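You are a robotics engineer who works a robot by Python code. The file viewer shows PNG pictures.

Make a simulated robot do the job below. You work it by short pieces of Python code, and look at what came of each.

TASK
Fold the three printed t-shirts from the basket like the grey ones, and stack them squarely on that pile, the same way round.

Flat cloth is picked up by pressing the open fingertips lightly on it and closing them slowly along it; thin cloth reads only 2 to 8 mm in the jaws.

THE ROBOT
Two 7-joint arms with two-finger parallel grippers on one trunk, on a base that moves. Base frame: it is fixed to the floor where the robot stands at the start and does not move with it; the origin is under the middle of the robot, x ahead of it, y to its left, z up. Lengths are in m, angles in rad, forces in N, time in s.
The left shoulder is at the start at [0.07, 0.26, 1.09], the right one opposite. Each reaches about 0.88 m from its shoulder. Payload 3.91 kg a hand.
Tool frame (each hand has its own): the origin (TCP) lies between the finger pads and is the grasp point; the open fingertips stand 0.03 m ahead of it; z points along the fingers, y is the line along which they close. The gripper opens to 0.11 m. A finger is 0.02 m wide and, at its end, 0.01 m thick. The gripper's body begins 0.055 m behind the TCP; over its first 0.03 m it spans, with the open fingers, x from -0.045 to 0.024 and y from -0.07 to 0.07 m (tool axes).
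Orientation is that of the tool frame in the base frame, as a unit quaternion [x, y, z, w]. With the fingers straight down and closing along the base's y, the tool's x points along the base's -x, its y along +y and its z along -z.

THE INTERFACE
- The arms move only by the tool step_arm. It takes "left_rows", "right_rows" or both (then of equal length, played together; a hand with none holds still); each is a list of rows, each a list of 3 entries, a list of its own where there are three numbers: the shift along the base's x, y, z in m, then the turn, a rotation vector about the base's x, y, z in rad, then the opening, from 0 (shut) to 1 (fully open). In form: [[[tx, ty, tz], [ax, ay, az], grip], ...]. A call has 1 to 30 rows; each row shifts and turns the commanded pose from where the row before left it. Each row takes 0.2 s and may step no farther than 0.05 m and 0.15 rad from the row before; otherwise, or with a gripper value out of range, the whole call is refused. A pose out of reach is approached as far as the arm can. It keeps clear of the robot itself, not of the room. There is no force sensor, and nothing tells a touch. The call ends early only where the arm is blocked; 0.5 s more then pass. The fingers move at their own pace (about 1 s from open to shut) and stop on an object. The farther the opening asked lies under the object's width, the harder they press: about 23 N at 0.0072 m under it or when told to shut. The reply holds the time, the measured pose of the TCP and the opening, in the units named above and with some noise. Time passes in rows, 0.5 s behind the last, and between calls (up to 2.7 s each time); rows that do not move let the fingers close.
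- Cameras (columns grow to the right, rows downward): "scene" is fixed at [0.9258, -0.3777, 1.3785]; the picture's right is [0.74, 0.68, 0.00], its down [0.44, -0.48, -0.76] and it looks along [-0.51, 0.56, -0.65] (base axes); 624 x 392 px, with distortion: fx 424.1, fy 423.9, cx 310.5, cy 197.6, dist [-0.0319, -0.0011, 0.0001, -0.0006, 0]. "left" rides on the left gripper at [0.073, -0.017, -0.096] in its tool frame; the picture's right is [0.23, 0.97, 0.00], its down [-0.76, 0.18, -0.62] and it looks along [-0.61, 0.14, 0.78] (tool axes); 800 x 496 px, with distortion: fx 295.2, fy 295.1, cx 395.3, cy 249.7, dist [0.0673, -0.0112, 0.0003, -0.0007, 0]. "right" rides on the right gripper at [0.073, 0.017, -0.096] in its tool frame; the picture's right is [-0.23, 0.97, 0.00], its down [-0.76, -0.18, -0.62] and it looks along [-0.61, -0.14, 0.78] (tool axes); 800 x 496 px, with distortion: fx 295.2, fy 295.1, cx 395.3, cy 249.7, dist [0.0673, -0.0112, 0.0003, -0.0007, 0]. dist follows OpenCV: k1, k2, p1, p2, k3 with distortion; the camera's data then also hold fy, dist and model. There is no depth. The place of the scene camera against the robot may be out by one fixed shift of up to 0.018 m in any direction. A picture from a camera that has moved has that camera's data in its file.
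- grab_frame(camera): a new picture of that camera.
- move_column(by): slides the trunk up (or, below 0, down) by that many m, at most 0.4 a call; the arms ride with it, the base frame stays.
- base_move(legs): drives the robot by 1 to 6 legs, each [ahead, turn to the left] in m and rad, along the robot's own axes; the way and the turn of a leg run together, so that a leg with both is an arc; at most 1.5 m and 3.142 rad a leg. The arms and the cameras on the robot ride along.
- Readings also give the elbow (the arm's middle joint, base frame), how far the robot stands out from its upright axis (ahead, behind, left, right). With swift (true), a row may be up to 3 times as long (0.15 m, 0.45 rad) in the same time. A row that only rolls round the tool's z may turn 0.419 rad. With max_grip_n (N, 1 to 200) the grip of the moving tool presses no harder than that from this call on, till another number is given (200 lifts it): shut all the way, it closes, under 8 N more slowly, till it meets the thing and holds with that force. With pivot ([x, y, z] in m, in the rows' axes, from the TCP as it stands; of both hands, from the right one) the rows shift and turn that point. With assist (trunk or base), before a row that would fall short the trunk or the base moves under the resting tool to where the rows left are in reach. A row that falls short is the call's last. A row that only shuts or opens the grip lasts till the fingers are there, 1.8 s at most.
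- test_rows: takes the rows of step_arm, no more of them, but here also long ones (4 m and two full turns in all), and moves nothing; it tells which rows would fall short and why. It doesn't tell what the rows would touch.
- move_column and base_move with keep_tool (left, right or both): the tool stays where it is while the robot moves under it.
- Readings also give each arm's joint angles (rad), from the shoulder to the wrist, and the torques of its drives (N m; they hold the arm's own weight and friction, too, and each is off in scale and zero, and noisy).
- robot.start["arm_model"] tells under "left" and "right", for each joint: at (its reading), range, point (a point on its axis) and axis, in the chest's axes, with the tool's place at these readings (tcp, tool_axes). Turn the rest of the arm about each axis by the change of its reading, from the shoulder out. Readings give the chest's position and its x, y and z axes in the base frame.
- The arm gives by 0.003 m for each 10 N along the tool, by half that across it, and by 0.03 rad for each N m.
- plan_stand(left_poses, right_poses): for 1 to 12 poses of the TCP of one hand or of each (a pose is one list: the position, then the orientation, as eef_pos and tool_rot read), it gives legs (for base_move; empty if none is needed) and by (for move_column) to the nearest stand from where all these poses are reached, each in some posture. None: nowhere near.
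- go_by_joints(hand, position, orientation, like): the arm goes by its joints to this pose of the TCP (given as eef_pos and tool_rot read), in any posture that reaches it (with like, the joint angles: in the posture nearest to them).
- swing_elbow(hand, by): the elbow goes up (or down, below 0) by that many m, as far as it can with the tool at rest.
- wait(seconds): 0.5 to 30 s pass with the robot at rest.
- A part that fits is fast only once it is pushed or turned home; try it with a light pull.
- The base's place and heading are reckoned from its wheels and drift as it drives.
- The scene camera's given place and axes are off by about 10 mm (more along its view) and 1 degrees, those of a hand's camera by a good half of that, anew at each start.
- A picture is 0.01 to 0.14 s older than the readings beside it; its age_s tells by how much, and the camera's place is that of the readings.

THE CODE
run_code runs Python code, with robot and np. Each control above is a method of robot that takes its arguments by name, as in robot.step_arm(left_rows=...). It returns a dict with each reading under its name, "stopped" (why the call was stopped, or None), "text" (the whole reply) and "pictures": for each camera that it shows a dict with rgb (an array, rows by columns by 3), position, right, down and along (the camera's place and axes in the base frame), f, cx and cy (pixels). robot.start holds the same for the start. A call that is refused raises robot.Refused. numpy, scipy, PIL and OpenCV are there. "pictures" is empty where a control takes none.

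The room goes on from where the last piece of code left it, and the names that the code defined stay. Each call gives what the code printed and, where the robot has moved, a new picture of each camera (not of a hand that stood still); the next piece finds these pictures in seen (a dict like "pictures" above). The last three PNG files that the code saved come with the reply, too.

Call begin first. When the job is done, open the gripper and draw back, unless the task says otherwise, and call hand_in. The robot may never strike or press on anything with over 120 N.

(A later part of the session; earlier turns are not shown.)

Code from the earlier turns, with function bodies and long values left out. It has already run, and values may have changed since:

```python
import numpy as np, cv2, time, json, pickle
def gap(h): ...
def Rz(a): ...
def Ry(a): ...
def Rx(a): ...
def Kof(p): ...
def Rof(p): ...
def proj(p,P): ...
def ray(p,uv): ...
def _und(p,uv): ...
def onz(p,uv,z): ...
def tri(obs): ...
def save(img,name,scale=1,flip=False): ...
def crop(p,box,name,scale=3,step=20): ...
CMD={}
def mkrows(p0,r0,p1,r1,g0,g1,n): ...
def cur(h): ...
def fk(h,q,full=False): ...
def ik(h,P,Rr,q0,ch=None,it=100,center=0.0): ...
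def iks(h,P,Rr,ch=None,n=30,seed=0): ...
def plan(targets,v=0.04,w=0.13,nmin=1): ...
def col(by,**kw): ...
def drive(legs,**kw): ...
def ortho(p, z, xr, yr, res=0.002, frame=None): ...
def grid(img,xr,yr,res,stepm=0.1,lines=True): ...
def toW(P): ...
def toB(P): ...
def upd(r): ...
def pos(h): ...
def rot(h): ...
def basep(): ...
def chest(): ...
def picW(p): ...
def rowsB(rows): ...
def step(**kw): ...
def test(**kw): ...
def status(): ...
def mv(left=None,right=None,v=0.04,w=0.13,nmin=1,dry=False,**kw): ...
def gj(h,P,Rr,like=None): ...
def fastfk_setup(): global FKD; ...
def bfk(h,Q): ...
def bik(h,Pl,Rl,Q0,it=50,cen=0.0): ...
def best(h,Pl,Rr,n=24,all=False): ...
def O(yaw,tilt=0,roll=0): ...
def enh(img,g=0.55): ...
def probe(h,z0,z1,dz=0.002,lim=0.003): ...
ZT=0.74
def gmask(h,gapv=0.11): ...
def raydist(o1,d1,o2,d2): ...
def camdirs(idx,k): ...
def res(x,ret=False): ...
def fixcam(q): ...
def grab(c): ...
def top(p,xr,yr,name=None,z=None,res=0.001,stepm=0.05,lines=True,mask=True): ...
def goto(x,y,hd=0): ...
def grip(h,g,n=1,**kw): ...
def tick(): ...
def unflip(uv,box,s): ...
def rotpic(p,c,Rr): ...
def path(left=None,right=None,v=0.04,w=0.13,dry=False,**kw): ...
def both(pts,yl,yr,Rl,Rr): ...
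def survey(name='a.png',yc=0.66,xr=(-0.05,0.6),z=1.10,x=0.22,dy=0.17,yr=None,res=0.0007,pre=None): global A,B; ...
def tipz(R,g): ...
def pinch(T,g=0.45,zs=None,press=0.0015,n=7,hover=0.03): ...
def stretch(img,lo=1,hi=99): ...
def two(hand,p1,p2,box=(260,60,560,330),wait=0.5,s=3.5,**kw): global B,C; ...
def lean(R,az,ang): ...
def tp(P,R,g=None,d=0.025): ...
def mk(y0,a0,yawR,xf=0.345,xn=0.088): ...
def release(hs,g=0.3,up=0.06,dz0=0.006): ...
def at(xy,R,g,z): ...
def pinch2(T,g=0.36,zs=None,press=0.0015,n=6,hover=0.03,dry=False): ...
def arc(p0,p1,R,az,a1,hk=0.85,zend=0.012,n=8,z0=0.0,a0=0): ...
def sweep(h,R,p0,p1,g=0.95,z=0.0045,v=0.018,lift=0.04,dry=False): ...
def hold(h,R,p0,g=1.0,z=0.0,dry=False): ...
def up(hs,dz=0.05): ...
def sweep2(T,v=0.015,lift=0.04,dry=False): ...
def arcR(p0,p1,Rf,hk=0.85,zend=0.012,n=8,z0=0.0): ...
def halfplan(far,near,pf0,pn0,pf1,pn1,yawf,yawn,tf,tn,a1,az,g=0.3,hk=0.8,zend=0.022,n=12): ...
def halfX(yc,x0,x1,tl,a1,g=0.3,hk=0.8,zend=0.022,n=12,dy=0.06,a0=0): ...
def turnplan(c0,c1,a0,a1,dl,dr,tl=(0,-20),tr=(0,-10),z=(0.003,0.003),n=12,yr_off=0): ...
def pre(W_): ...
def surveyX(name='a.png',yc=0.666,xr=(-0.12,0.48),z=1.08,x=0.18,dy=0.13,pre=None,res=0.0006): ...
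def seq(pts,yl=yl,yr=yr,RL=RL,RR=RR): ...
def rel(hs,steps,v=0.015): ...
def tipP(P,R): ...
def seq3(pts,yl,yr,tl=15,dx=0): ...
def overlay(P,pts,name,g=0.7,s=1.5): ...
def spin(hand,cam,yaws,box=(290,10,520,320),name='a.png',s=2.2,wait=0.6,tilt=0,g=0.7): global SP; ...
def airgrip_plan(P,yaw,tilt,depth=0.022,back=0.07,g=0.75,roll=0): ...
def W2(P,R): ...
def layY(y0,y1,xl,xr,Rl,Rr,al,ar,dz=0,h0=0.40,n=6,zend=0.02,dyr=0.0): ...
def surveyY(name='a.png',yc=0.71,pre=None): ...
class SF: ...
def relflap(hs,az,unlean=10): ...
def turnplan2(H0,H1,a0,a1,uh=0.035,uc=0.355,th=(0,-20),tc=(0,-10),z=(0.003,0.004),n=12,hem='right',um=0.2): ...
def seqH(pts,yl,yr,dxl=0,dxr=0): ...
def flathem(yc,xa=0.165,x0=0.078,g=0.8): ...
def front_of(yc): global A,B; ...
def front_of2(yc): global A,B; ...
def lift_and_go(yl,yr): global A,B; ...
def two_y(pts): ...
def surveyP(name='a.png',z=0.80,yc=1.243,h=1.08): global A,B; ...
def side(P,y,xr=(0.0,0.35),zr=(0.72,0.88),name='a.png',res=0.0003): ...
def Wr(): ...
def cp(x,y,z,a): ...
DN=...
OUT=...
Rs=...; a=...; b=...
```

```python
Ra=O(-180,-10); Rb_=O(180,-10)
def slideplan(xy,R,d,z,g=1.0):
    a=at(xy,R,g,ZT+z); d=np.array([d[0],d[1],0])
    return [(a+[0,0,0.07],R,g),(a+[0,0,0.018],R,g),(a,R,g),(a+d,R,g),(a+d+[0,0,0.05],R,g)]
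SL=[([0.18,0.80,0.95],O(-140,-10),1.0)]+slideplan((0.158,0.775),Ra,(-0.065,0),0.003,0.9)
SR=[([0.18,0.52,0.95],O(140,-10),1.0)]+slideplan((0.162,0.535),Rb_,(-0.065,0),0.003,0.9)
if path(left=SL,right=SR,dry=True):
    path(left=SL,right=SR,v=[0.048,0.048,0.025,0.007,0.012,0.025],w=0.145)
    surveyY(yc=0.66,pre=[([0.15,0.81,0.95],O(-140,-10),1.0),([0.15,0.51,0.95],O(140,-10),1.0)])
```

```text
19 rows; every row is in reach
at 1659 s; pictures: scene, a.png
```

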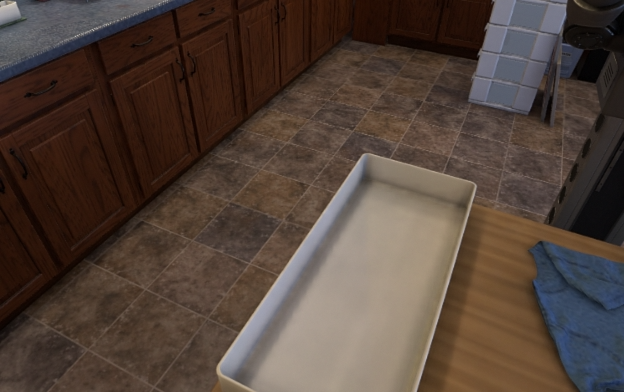

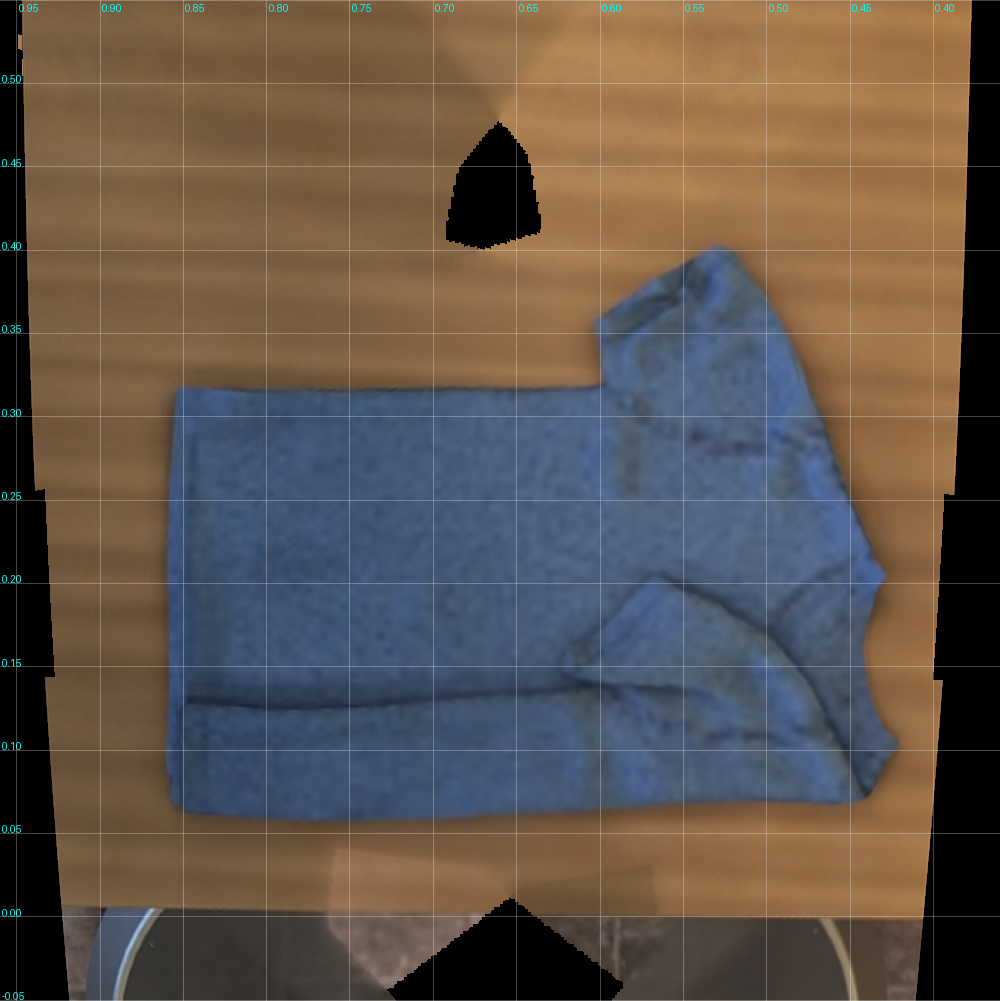

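```python
RL=O(-90,0); RR=O(90,0)
T={'left':((0.279,0.812),RL,0),'right':((0.357,0.535),RR,0)}
u_,d_=pinch2(T,g=0.29,dry=True)
AL=arc((0.279,0.812),(0.207,0.812),RL,0,38,hk=1.1,zend=0.012,n=10)
AR=arc((0.357,0.535),(0.150,0.535),RR,0,48,hk=0.88,zend=0.020,n=10)
ok=path(left=u_['left']+[(d_['left'],RL)]+AL,right=u_['right']+[(d_['right'],RR)]+AR,dry=True)
if ok:
    pinch2(T,g=0.29,press=0.0005)
```

```text
23 rows; right hand would fall short: row 11, 23 (row 11: joint 3 at its end (1 is at the shoulder); short by 0.024 m and 0.0 rad; another posture of the arm reaches the last pose; with assist the robot looks for a place from which the rows are in reach)
at 1659 s; pictures: scene
```

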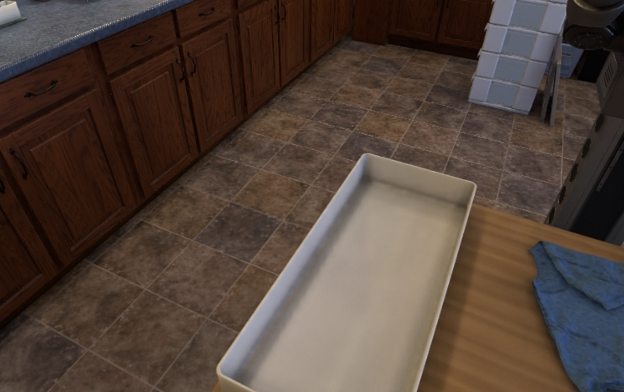

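```python
status()
for yaw,tl,a1 in [(105,0,44),(115,0,44),(90,8,44),(105,-8,44),(80,0,44),(90,0,40)]:
    RR=O(yaw,tl)
    T={'left':((0.279,0.812),RL,0),'right':((0.355,0.533),RR,yaw-90)}
    u_,d_=pinch2(T,g=0.29,dry=True,hover=0.015)
    AR=arc((0.355,0.533),(0.150,0.533),RR,0,a1,hk=0.88,zend=0.020,n=10)
    print(yaw,tl,end=': ')
    ok=path(left=u_['left']+[(d_['left'],RL)]+AL,right=u_['right']+[(d_['right'],RR)]+AR,dry=True)
```

```text
left [0.1965 0.8118 1.0992] z [ 0.02  0.13 -0.99] y [ 0.99 -0.17 -0.  ] gap 0.1092 q [ 2.41  0.05 -2.2   1.48 -1.28  0.82  1.04] elb [-0.01  0.94  1.38]
right [0.1992 0.5112 1.1002] z [ 0.02 -0.13 -0.99] y [-0.98 -0.17  0.  ] gap 0.1102 q [ 2.44  0.17 -2.24  1.57 -1.27  0.8   1.04] elb [-0.    0.38  1.38]
base [-0.3372  0.6768  1.3073] chest z 1.1114 t 1659.2 stopped None
105 0: 21 rows; right hand would fall short: row 10 (row 10: joint 3 at its end (1 is at the shoulder); short by 0.011 m and 0.0 rad; another posture of the arm reaches the last pose; with assist the robot looks for a place from which the rows are in reach)
115 0: 21 rows; every row is in reach
90 8: 21 rows; every row is in reach
105 -8: 21 rows; right hand would fall short: row 9, 11 (row 9: joint 3 at its end (1 is at the shoulder); short by 0.01 m and 0.0 rad; another posture of the arm reaches the last pose; with assist the robot looks for a place from which the rows are in reach)
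80 0: 21 rows; every row is in reach
90 0: 21 rows; every row is in reach
at 1659 s; pictures: scene
```

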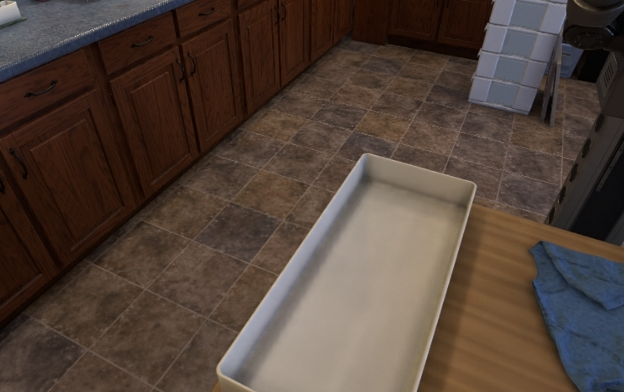

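```python
drive([[0.011,0]]); CMD.clear()
surveyY(yc=0.66)
RR=O(95,8)
T={'left':((0.279,0.812),RL,0),'right':((0.356,0.533),RR,5)}
u_,d_=pinch2(T,g=0.29,dry=True,hover=0.015)
AR=arc((0.356,0.533),(0.150,0.533),RR,0,44,hk=0.88,zend=0.020,n=10)
ok=path(left=u_['left']+[(d_['left'],RL)]+AL,right=u_['right']+[(d_['right'],RR)]+AR,dry=True)
print(basep())
```

```text
21 rows; every row is in reach
[-0.3285  0.6759  1.25  ]
at 1661 s; pictures: scene, right, left, a.png
```

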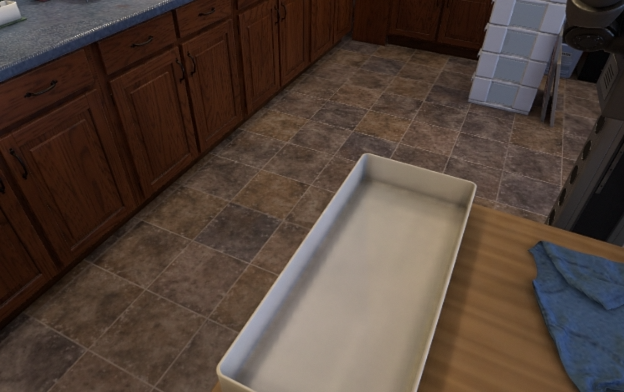

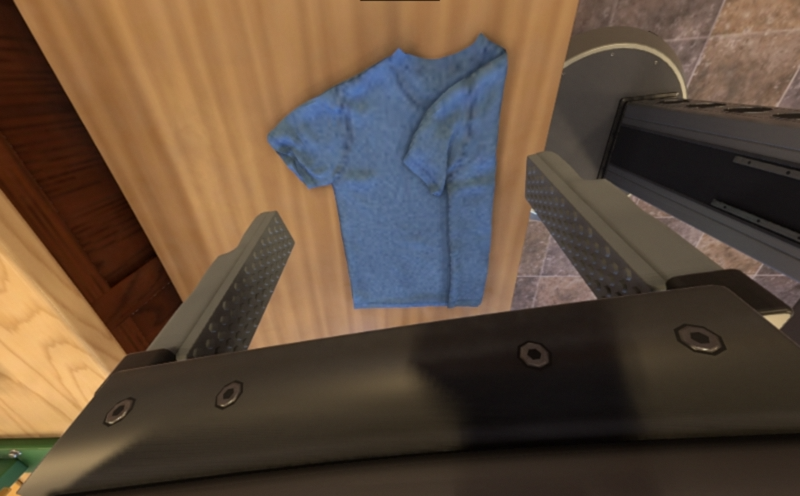

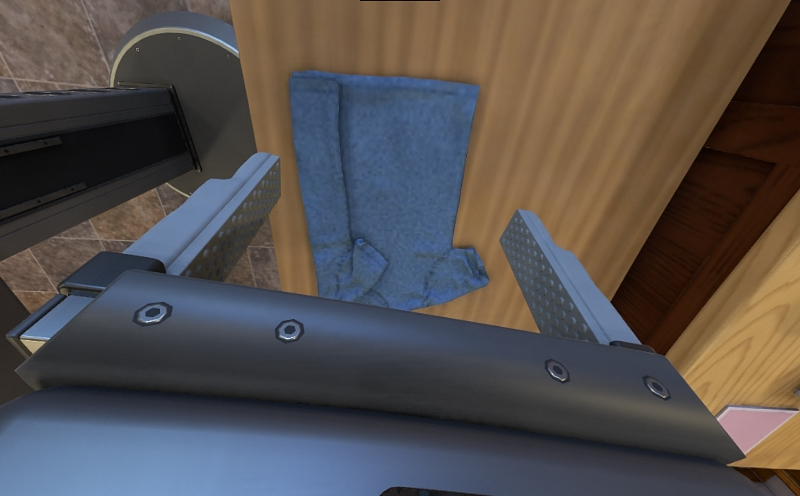

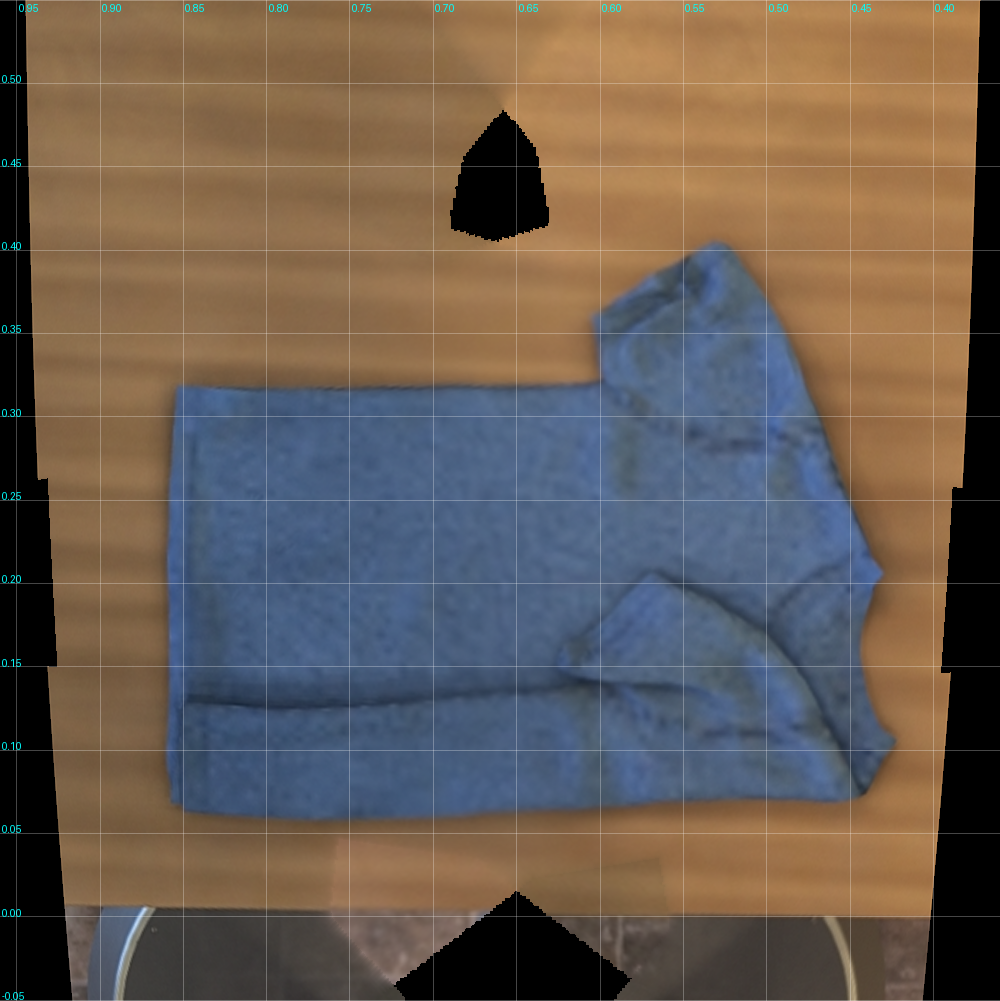

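```python
T={'left':((0.280,0.812),RL,0),'right':((0.358,0.535),RR,5)}
pinch2(T,g=0.29,press=0.0005,hover=0.015)
im1=np.hstack([enh(grab('left')['rgb'],0.7),enh(grab('right')['rgb'],0.7)])
if gap('left')>0.0015 and gap('right')>0.0015:
    path(left=AL,right=AR,v=0.018)
    print(gap('left'),gap('right'))
    A=grab('left');B=grab('right')
    save(np.vstack([im1,np.hstack([enh(A['rgb'],0.7),enh(B['rgb'],0.7)])]),'b.png',0.9)
```

```text
{'left': array([0.0008, 0.0003, 0.003 ]), 'right': array([ 0.0015, -0.0008,  0.0032])}
gap {'left': 0.0047, 'right': 0.0028}
0.0039 0.0022
at 1671 s; pictures: scene, right, left, b.png
```

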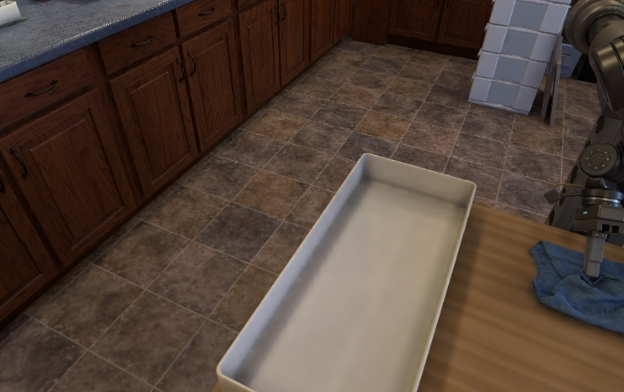

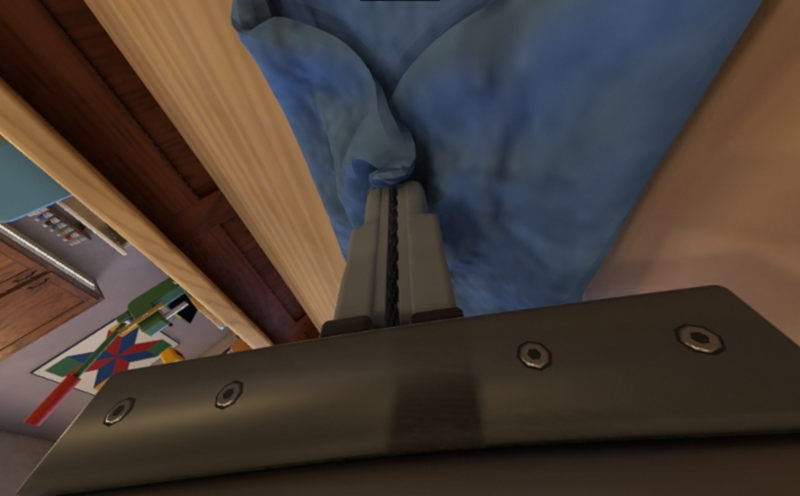

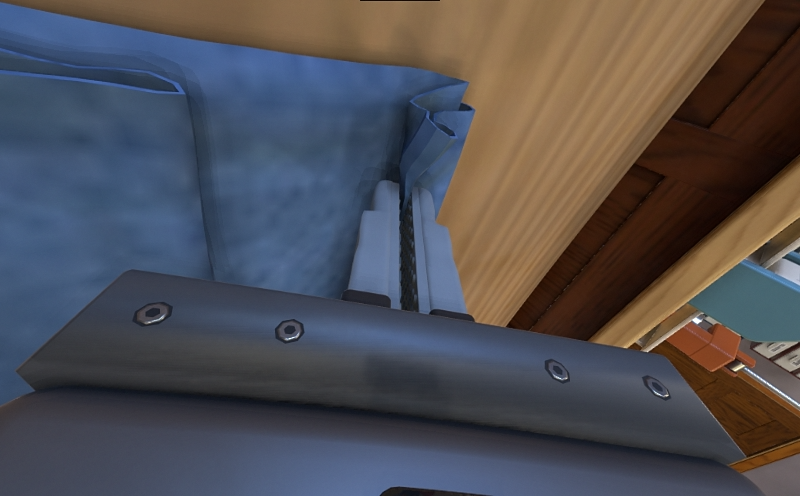

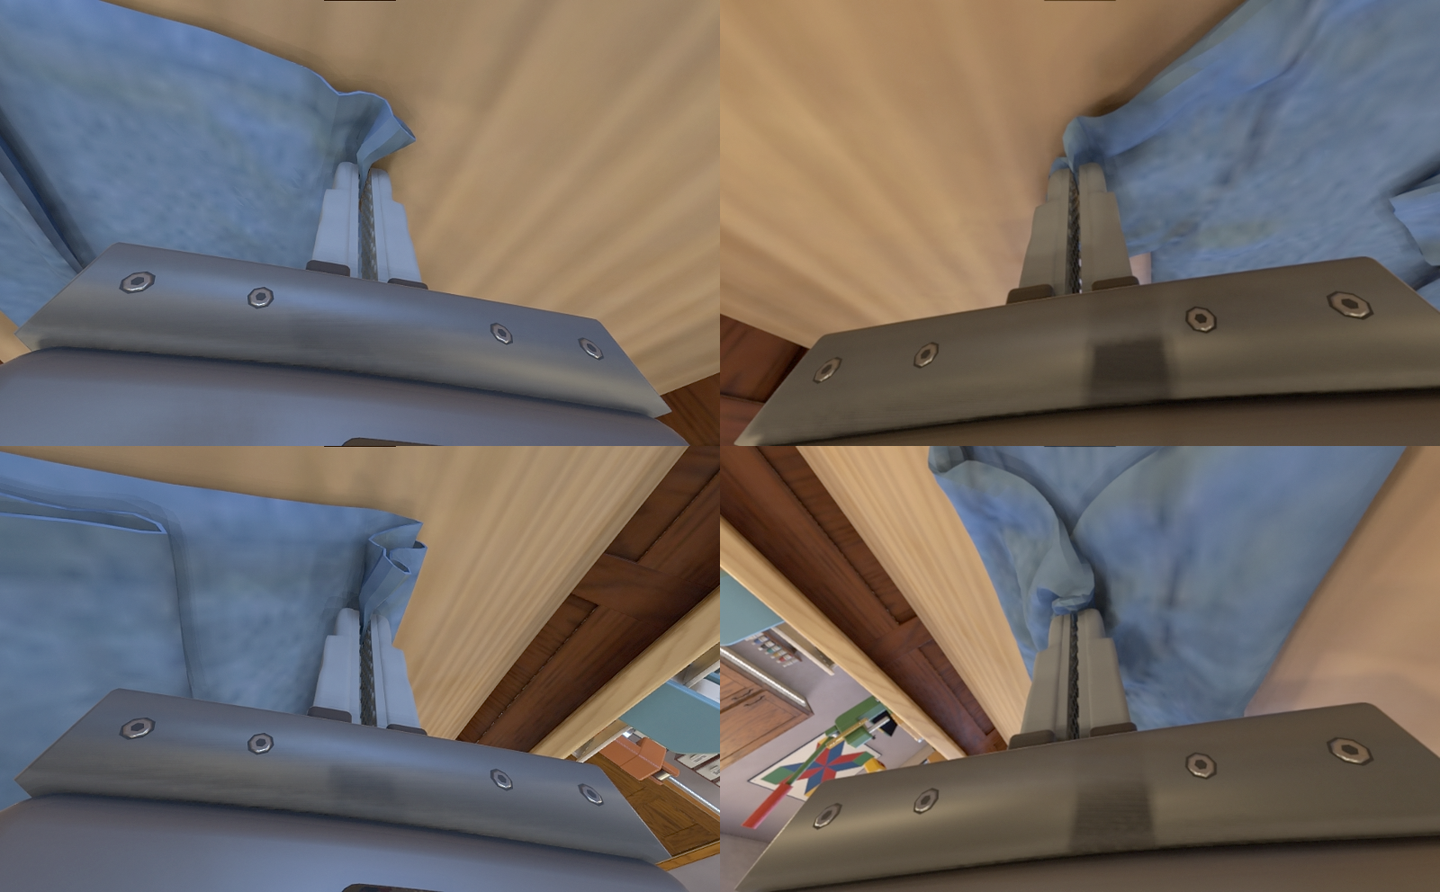

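```python
relflap(['left'],180,16)
path(left=[([0.24,0.76,1.02],O(-100,0),1.0)],v=0.048,w=0.145)
A=grab('left'); top(A,(0.0,0.35),(0.38,0.90),'a.png',res=0.0005,z=ZT+0.006);
```

```text
at 1676 s; pictures: scene, left, a.png
```

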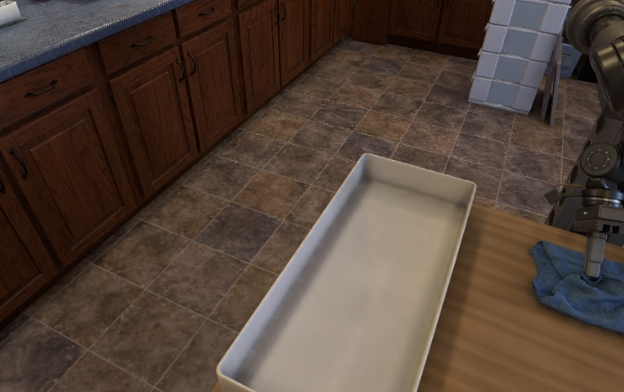

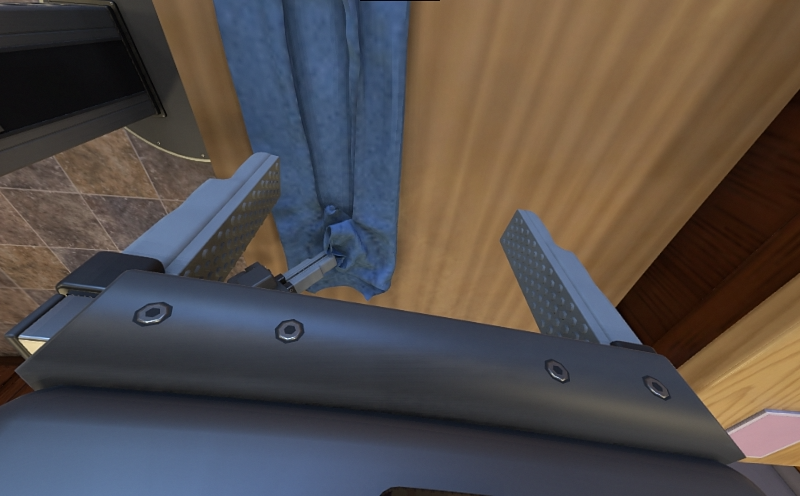

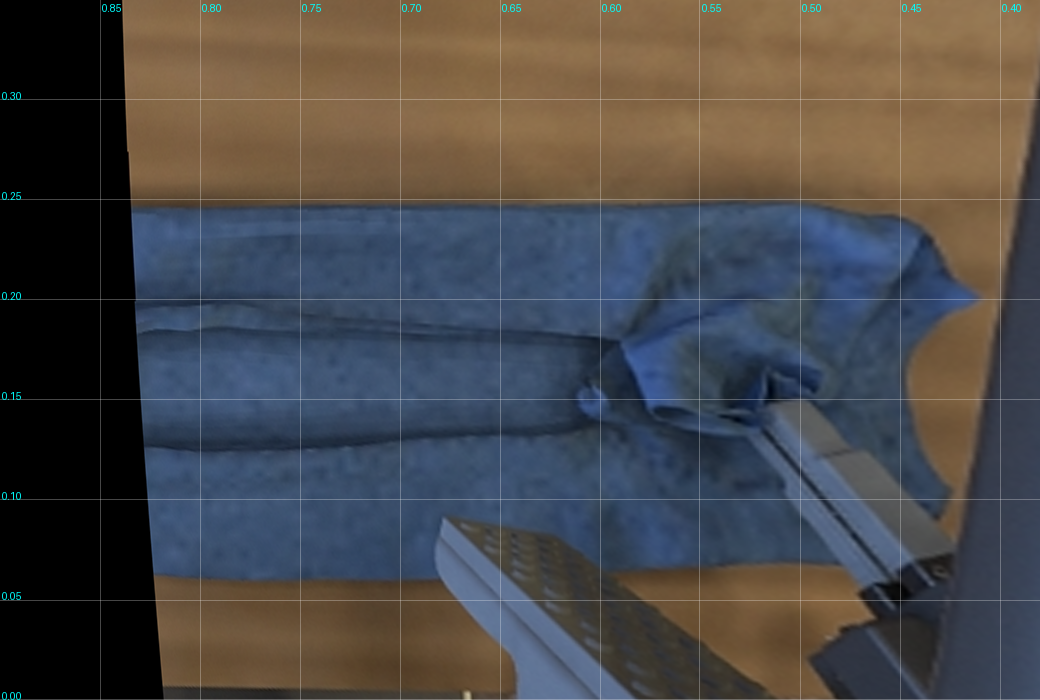

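```python
p,R=cur('right')[:2]
path(right=[(p+[-0.012,0,0],R)],v=0.006)
relflap(['right'],180,14)
surveyY(yc=0.66)
```

```text
['right hand out of reach, approached as far as the arm can: row 1 (row 1: joint 3, 5 at its end (1 is at the shoulder); short by 0.008 m and 0.0 rad)']
  off right [ 0.0261 -0.0006 -0.069 ] 0.239
at 1680 s; pictures: scene, right, left, a.png
```

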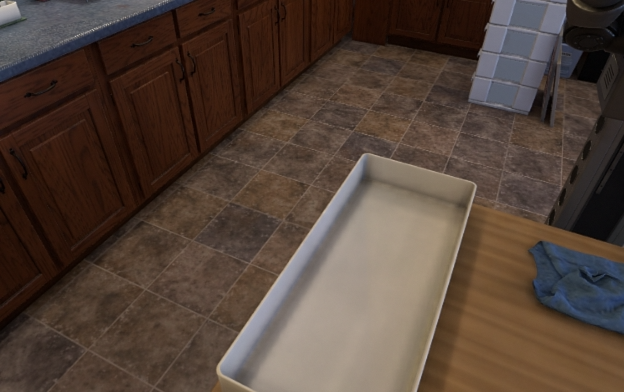

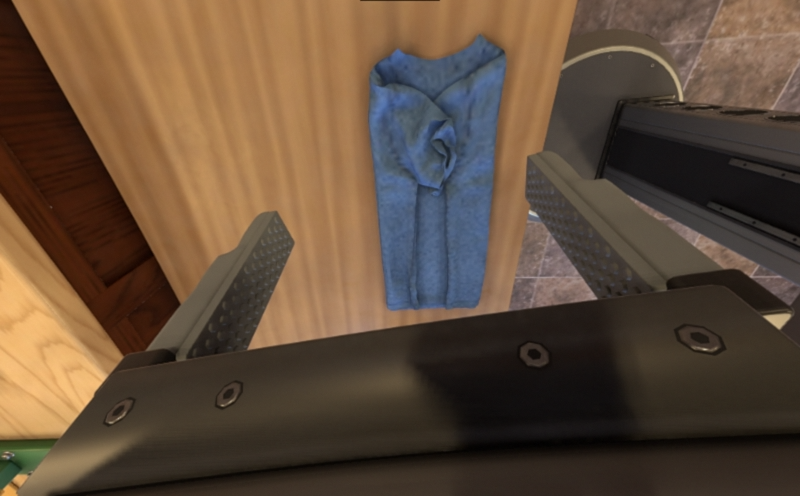

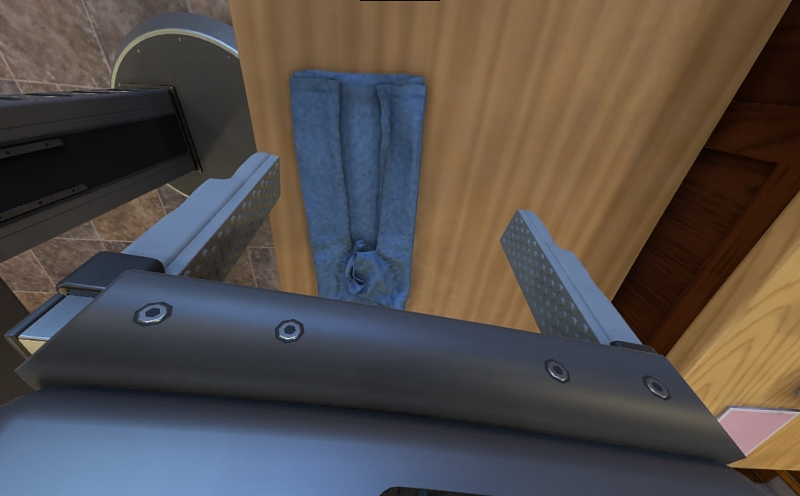

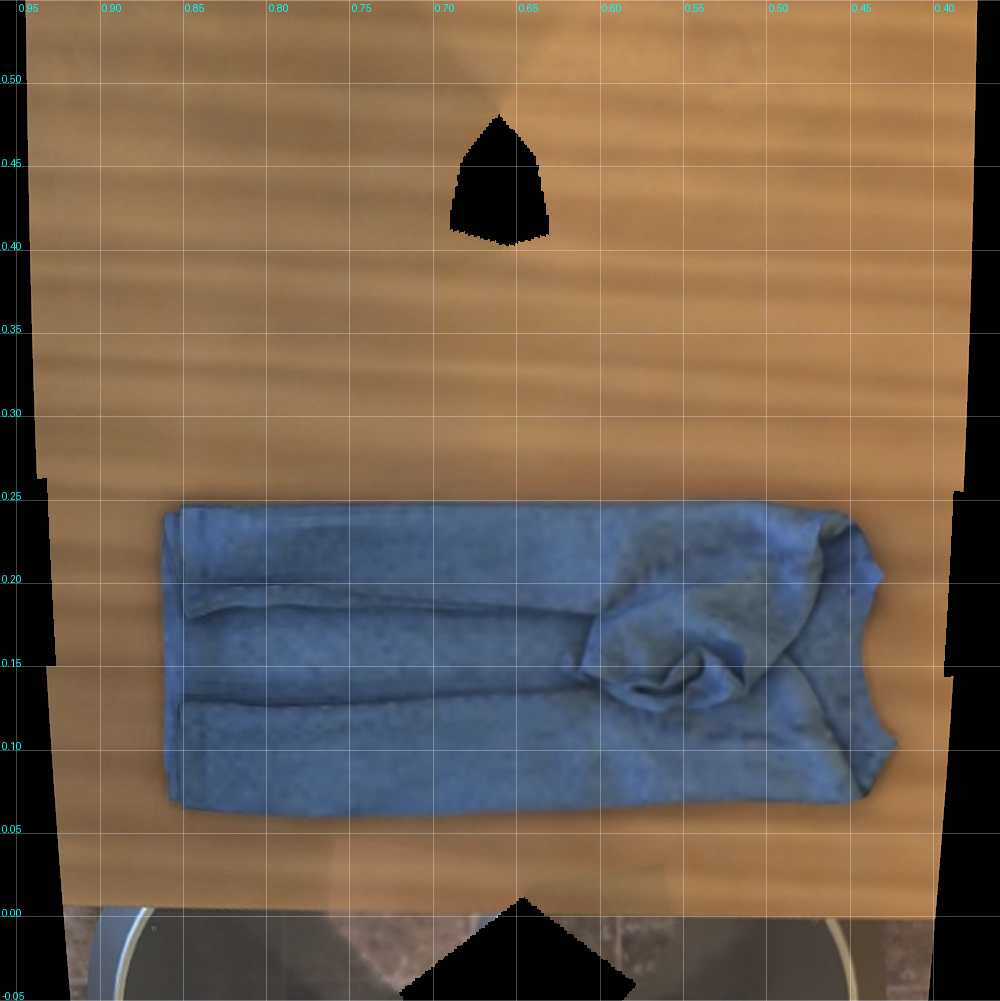

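```python
Rs=O(90,22)
a=hold('left',O(-90,45),(0.225,0.578),g=0.0,z=0.004,dry=True); b=sweep('right',Rs,(0.178,0.537),(0.072,0.533),g=0,z=0.0145,v=0.01,dry=True)
if a and b:
    path(right=[([0.18,0.47,0.92],Rs,0.0)],v=0.048,w=0.145)
    hold('left',O(-90,45),(0.225,0.578),g=0.0,z=0.004)
    sweep('right',Rs,(0.178,0.537),(0.072,0.533),g=0,z=0.0145,v=0.01)
    up(['left'])
    surveyY(yc=0.66)
```

```text
12 rows; every row is in reach
23 rows; every row is in reach
at 1694 s; pictures: scene, a.png
```

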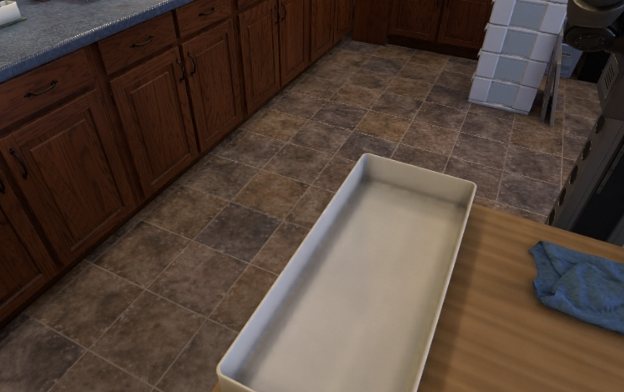

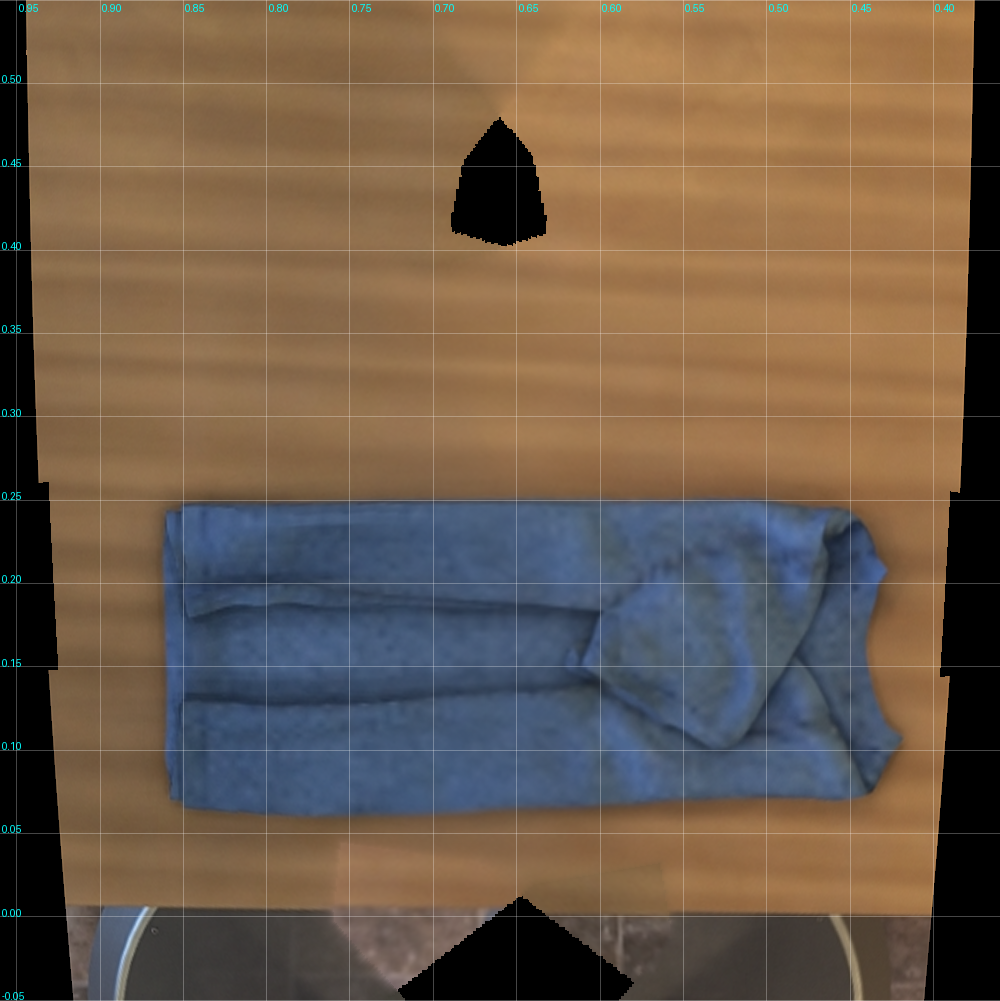

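```python
Rs=O(-90,20)
a=hold('right',O(90,42),(0.14,0.665),g=0.3,z=0.002,dry=True); b=sweep('left',Rs,(0.226,0.765),(0.155,0.765),g=0,z=0.0075,v=0.01,dry=True)
if a and b:
    hold('right',O(90,42),(0.14,0.665),g=0.3,z=0.002)
    sweep('left',Rs,(0.226,0.765),(0.155,0.765),g=0,z=0.0075,v=0.01)
    up(['right'])
    surveyY(yc=0.66)
```

```text
11 rows; every row is in reach
20 rows; every row is in reach
at 1704 s; pictures: scene, a.png
```

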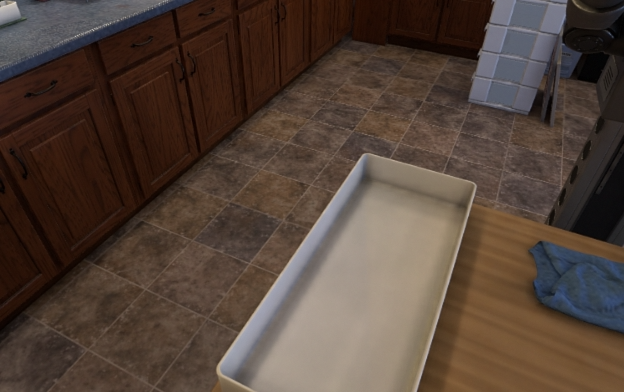

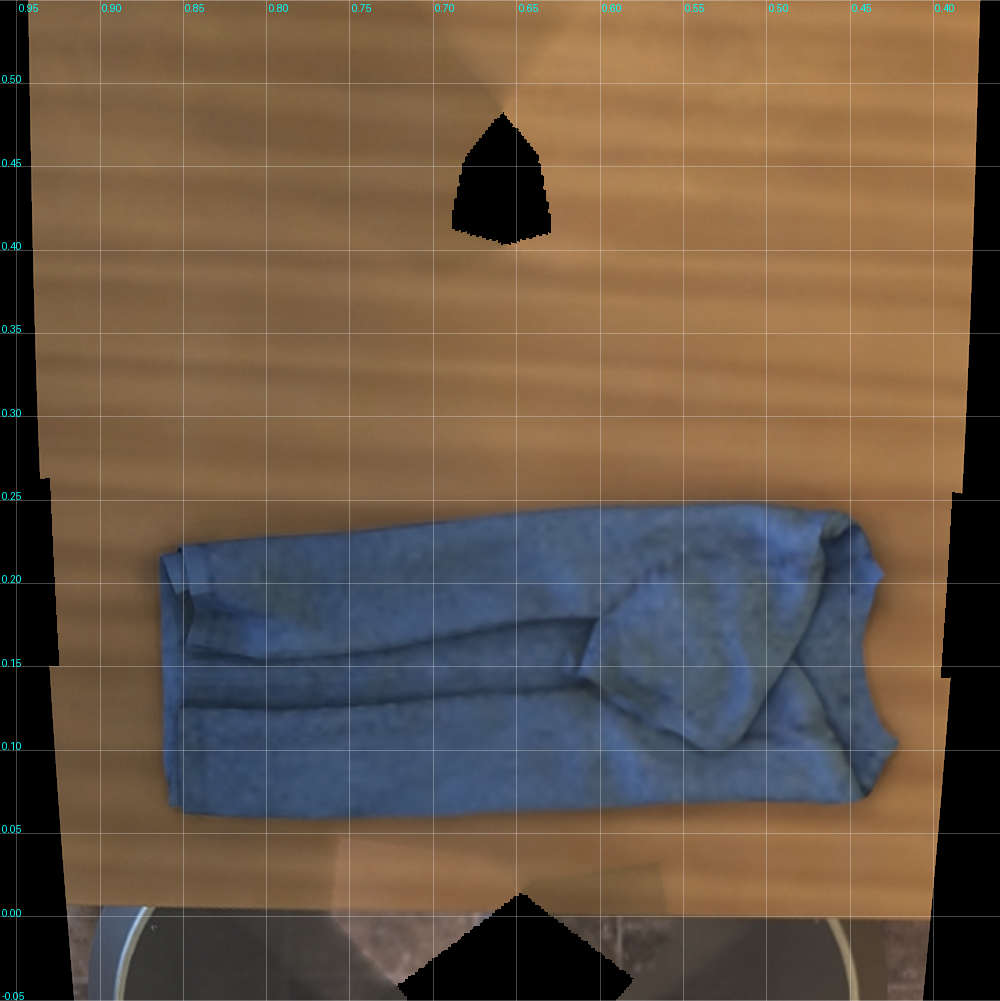

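```python
Rs=O(-90,20)
a=hold('right',O(90,45),(0.11,0.775),g=0.25,z=0.002,dry=True); b=sweep('left',Rs,(0.183,0.822),(0.208,0.822),g=0,z=0.005,v=0.006,dry=True)
if a and b:
    path(left=[([0.19,0.88,0.92],Rs,0.0)],v=0.048,w=0.145)
    hold('right',O(90,45),(0.11,0.775),g=0.25,z=0.002)
    sweep('left',Rs,(0.183,0.822),(0.208,0.822),g=0,z=0.005,v=0.006)
    up(['right'])
    surveyY(yc=0.66)
```

```text
12 rows; every row is in reach
17 rows; every row is in reach
at 1715 s; pictures: scene, a.png
```

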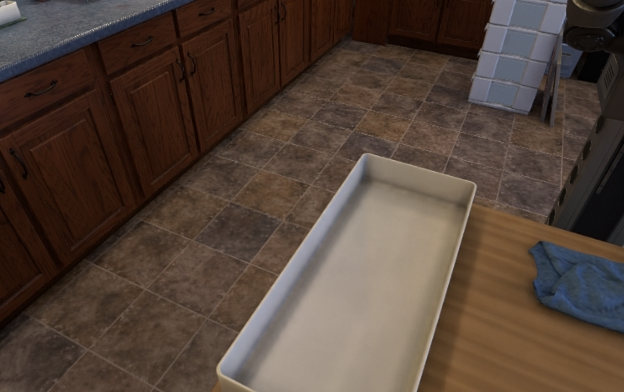

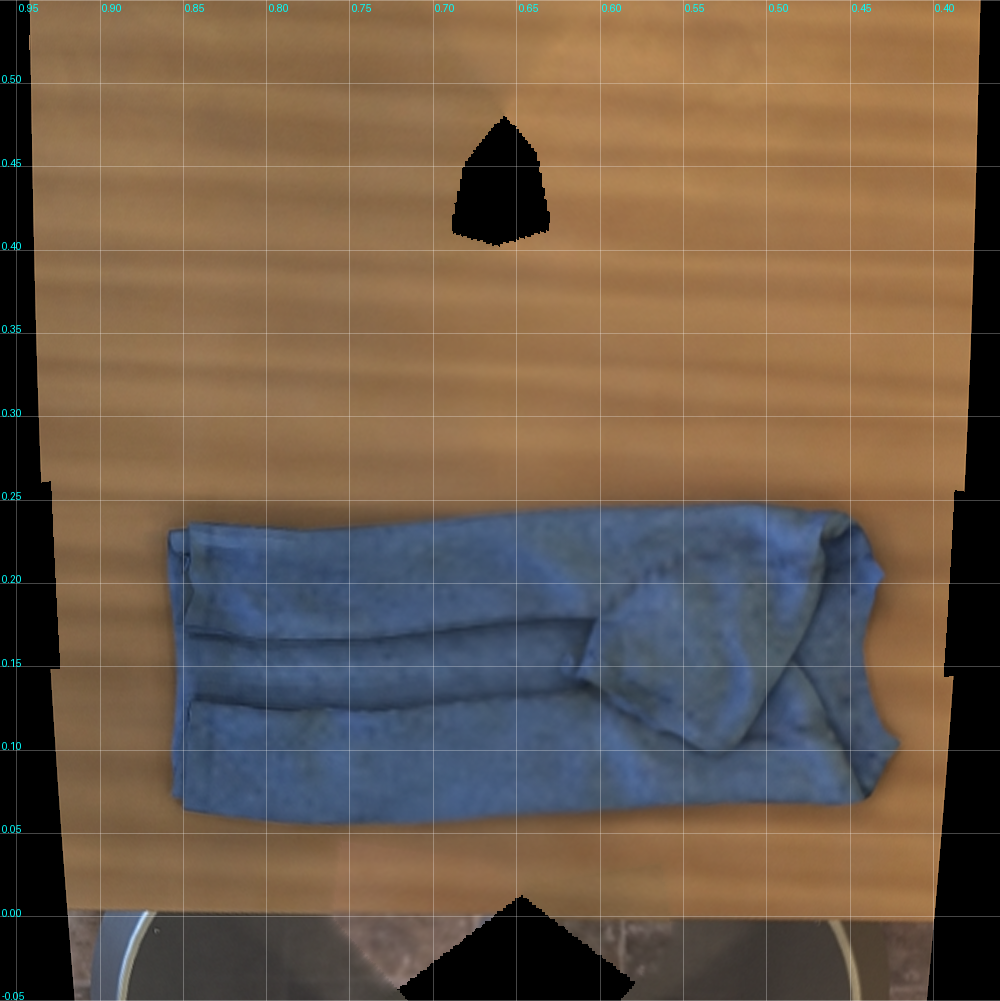

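```python
LT,RT=turnplan2((0.149,0.856),(0.398,0.676),-89,-180,hem='left')
path(right=[([0.21,0.54,1.0],O(190,0),1.0)],v=0.048,w=0.145)
ok=path(left=pre(LT)+LT,right=pre(RT)+RT,dry=True)
status()
```

```text
38 rows; every row is in reach
left [0.2021 0.8092 1.0985] z [ 0.02  0.14 -0.99] y [ 0.98 -0.18 -0.01] gap 0.11 q [ 2.43  0.05 -2.21  1.52 -1.23  0.83  1.08] elb [0.   0.94 1.38]
right [0.2096 0.5391 0.999 ] z [ 0. -0. -1.] y [ 0.18 -0.98  0.  ] gap 0.1099 q [ 2.28  0.23 -2.24  1.73 -1.    0.6  -0.29] elb [0.05 0.36 1.34]
base [-0.3285  0.6759  1.25  ] chest z 1.1106 t 1717.5 stopped None
at 1717 s; pictures: scene, right
```

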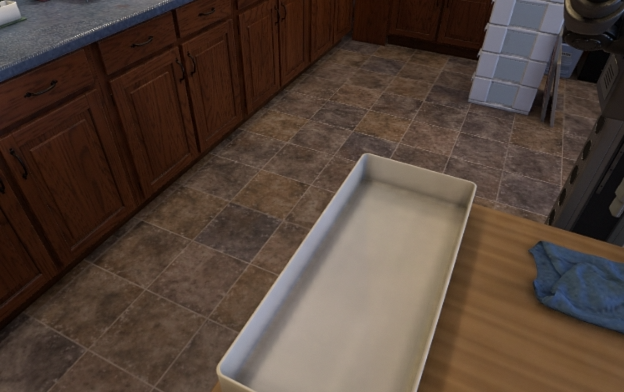

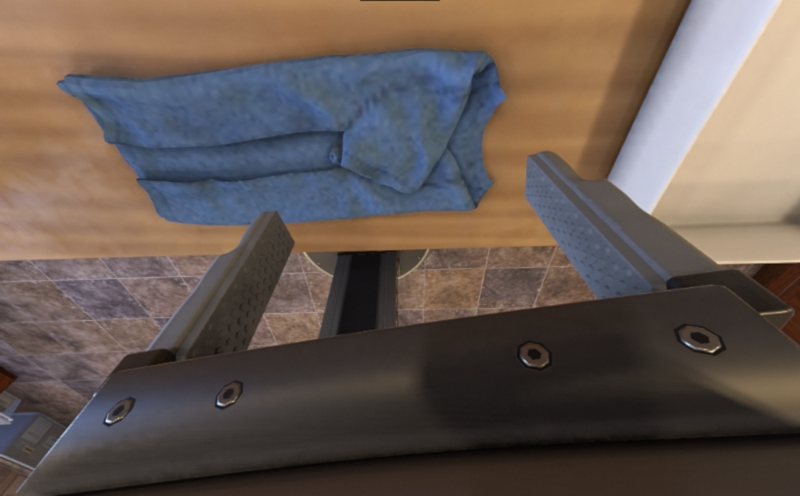

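```python
yc=0.676
if path(left=pre(LT),right=pre(RT),v=[0.048,0.025],w=0.145):
    path(left=LT[:1],right=RT[:1],v=0.007)
    print(pos('left')-LT[0][0],pos('right')-RT[0][0])
    ok=path(left=LT[1:],right=RT[1:],v=0.018)
    print(ok)
    up(['left','right'])
    surveyX(yc=yc,dy=0.15,pre=[([0.28,yc+.15,0.95],O(-140,-10),1.0),([0.1,yc-.15,0.95],O(140,-8),1.0)])
```

```text
[ 0.002  -0.0019  0.0018] [ 0.0007 -0.002  -0.    ]
True
at 1731 s; pictures: scene, right, left, a.png
```

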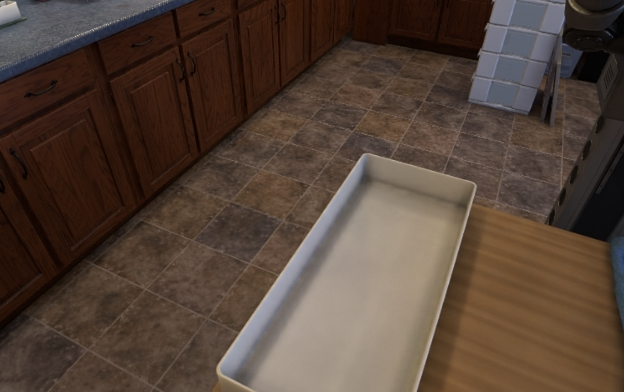

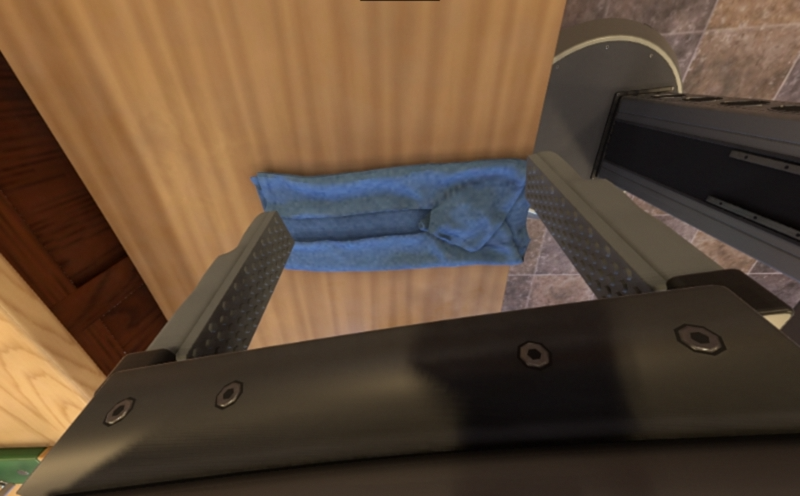

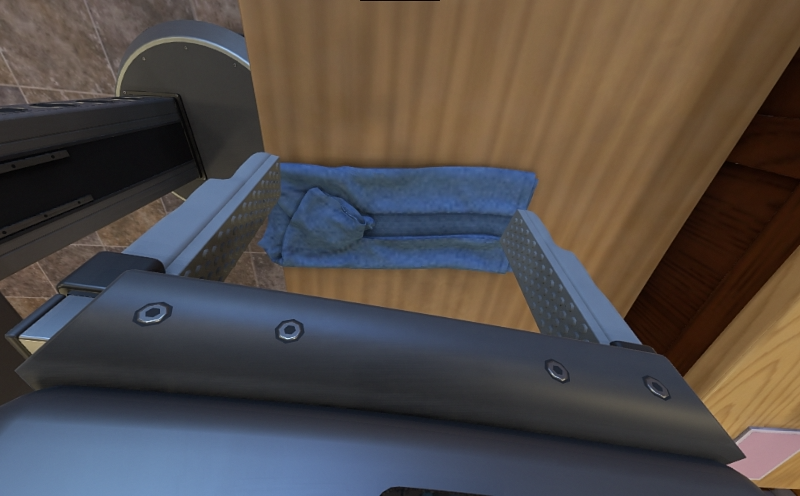

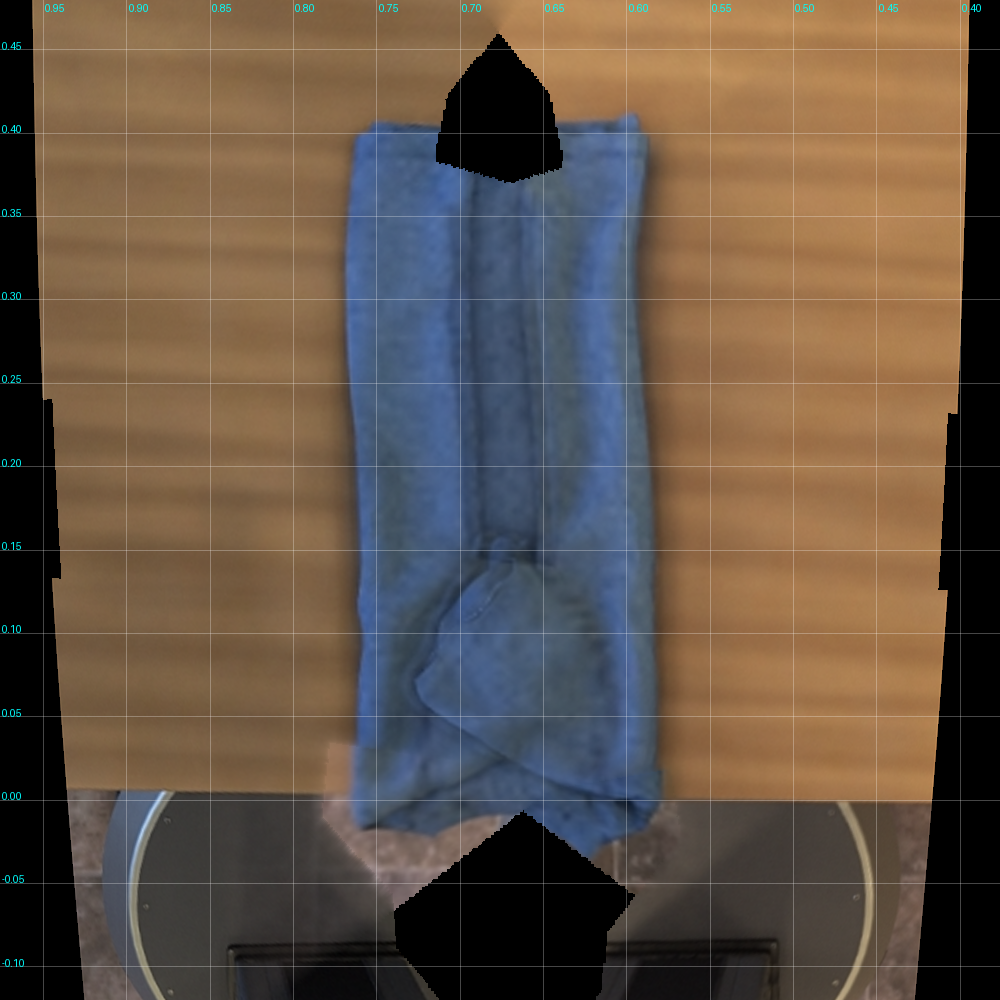

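```python
yc=0.676; yl=yc+0.058; yr=yc-0.058
RL=O(-90,20); RR=O(90,20)
T={'left':((0.353,yl),RL,0),'right':((0.353,yr),RR,0)}
u_,d_=pinch2(T,g=0.36,dry=True,hover=0.015)
S1=seqH([(0.339,ZT+.035,4),(0.307,ZT+.08,12),(0.244,ZT+.12,25)],yl,yr)
ok=path(left=u_['left']+[(d_['left'],RL)]+S1['left'],right=u_['right']+[(d_['right'],RR)]+S1['right'],dry=True)
if ok:
    pinch2(T,g=0.36,press=0.0005,hover=0.015)
```

```text
17 rows; every row is in reach
{'left': array([ 0.0031, -0.0022,  0.0032]), 'right': array([ 0.0006, -0.0003,  0.0035])}
  off left [ 0.0034 -0.0016  0.0059] 0.008
gap {'left': 0.0073, 'right': 0.0078}
at 1736 s; pictures: scene, right, left
```

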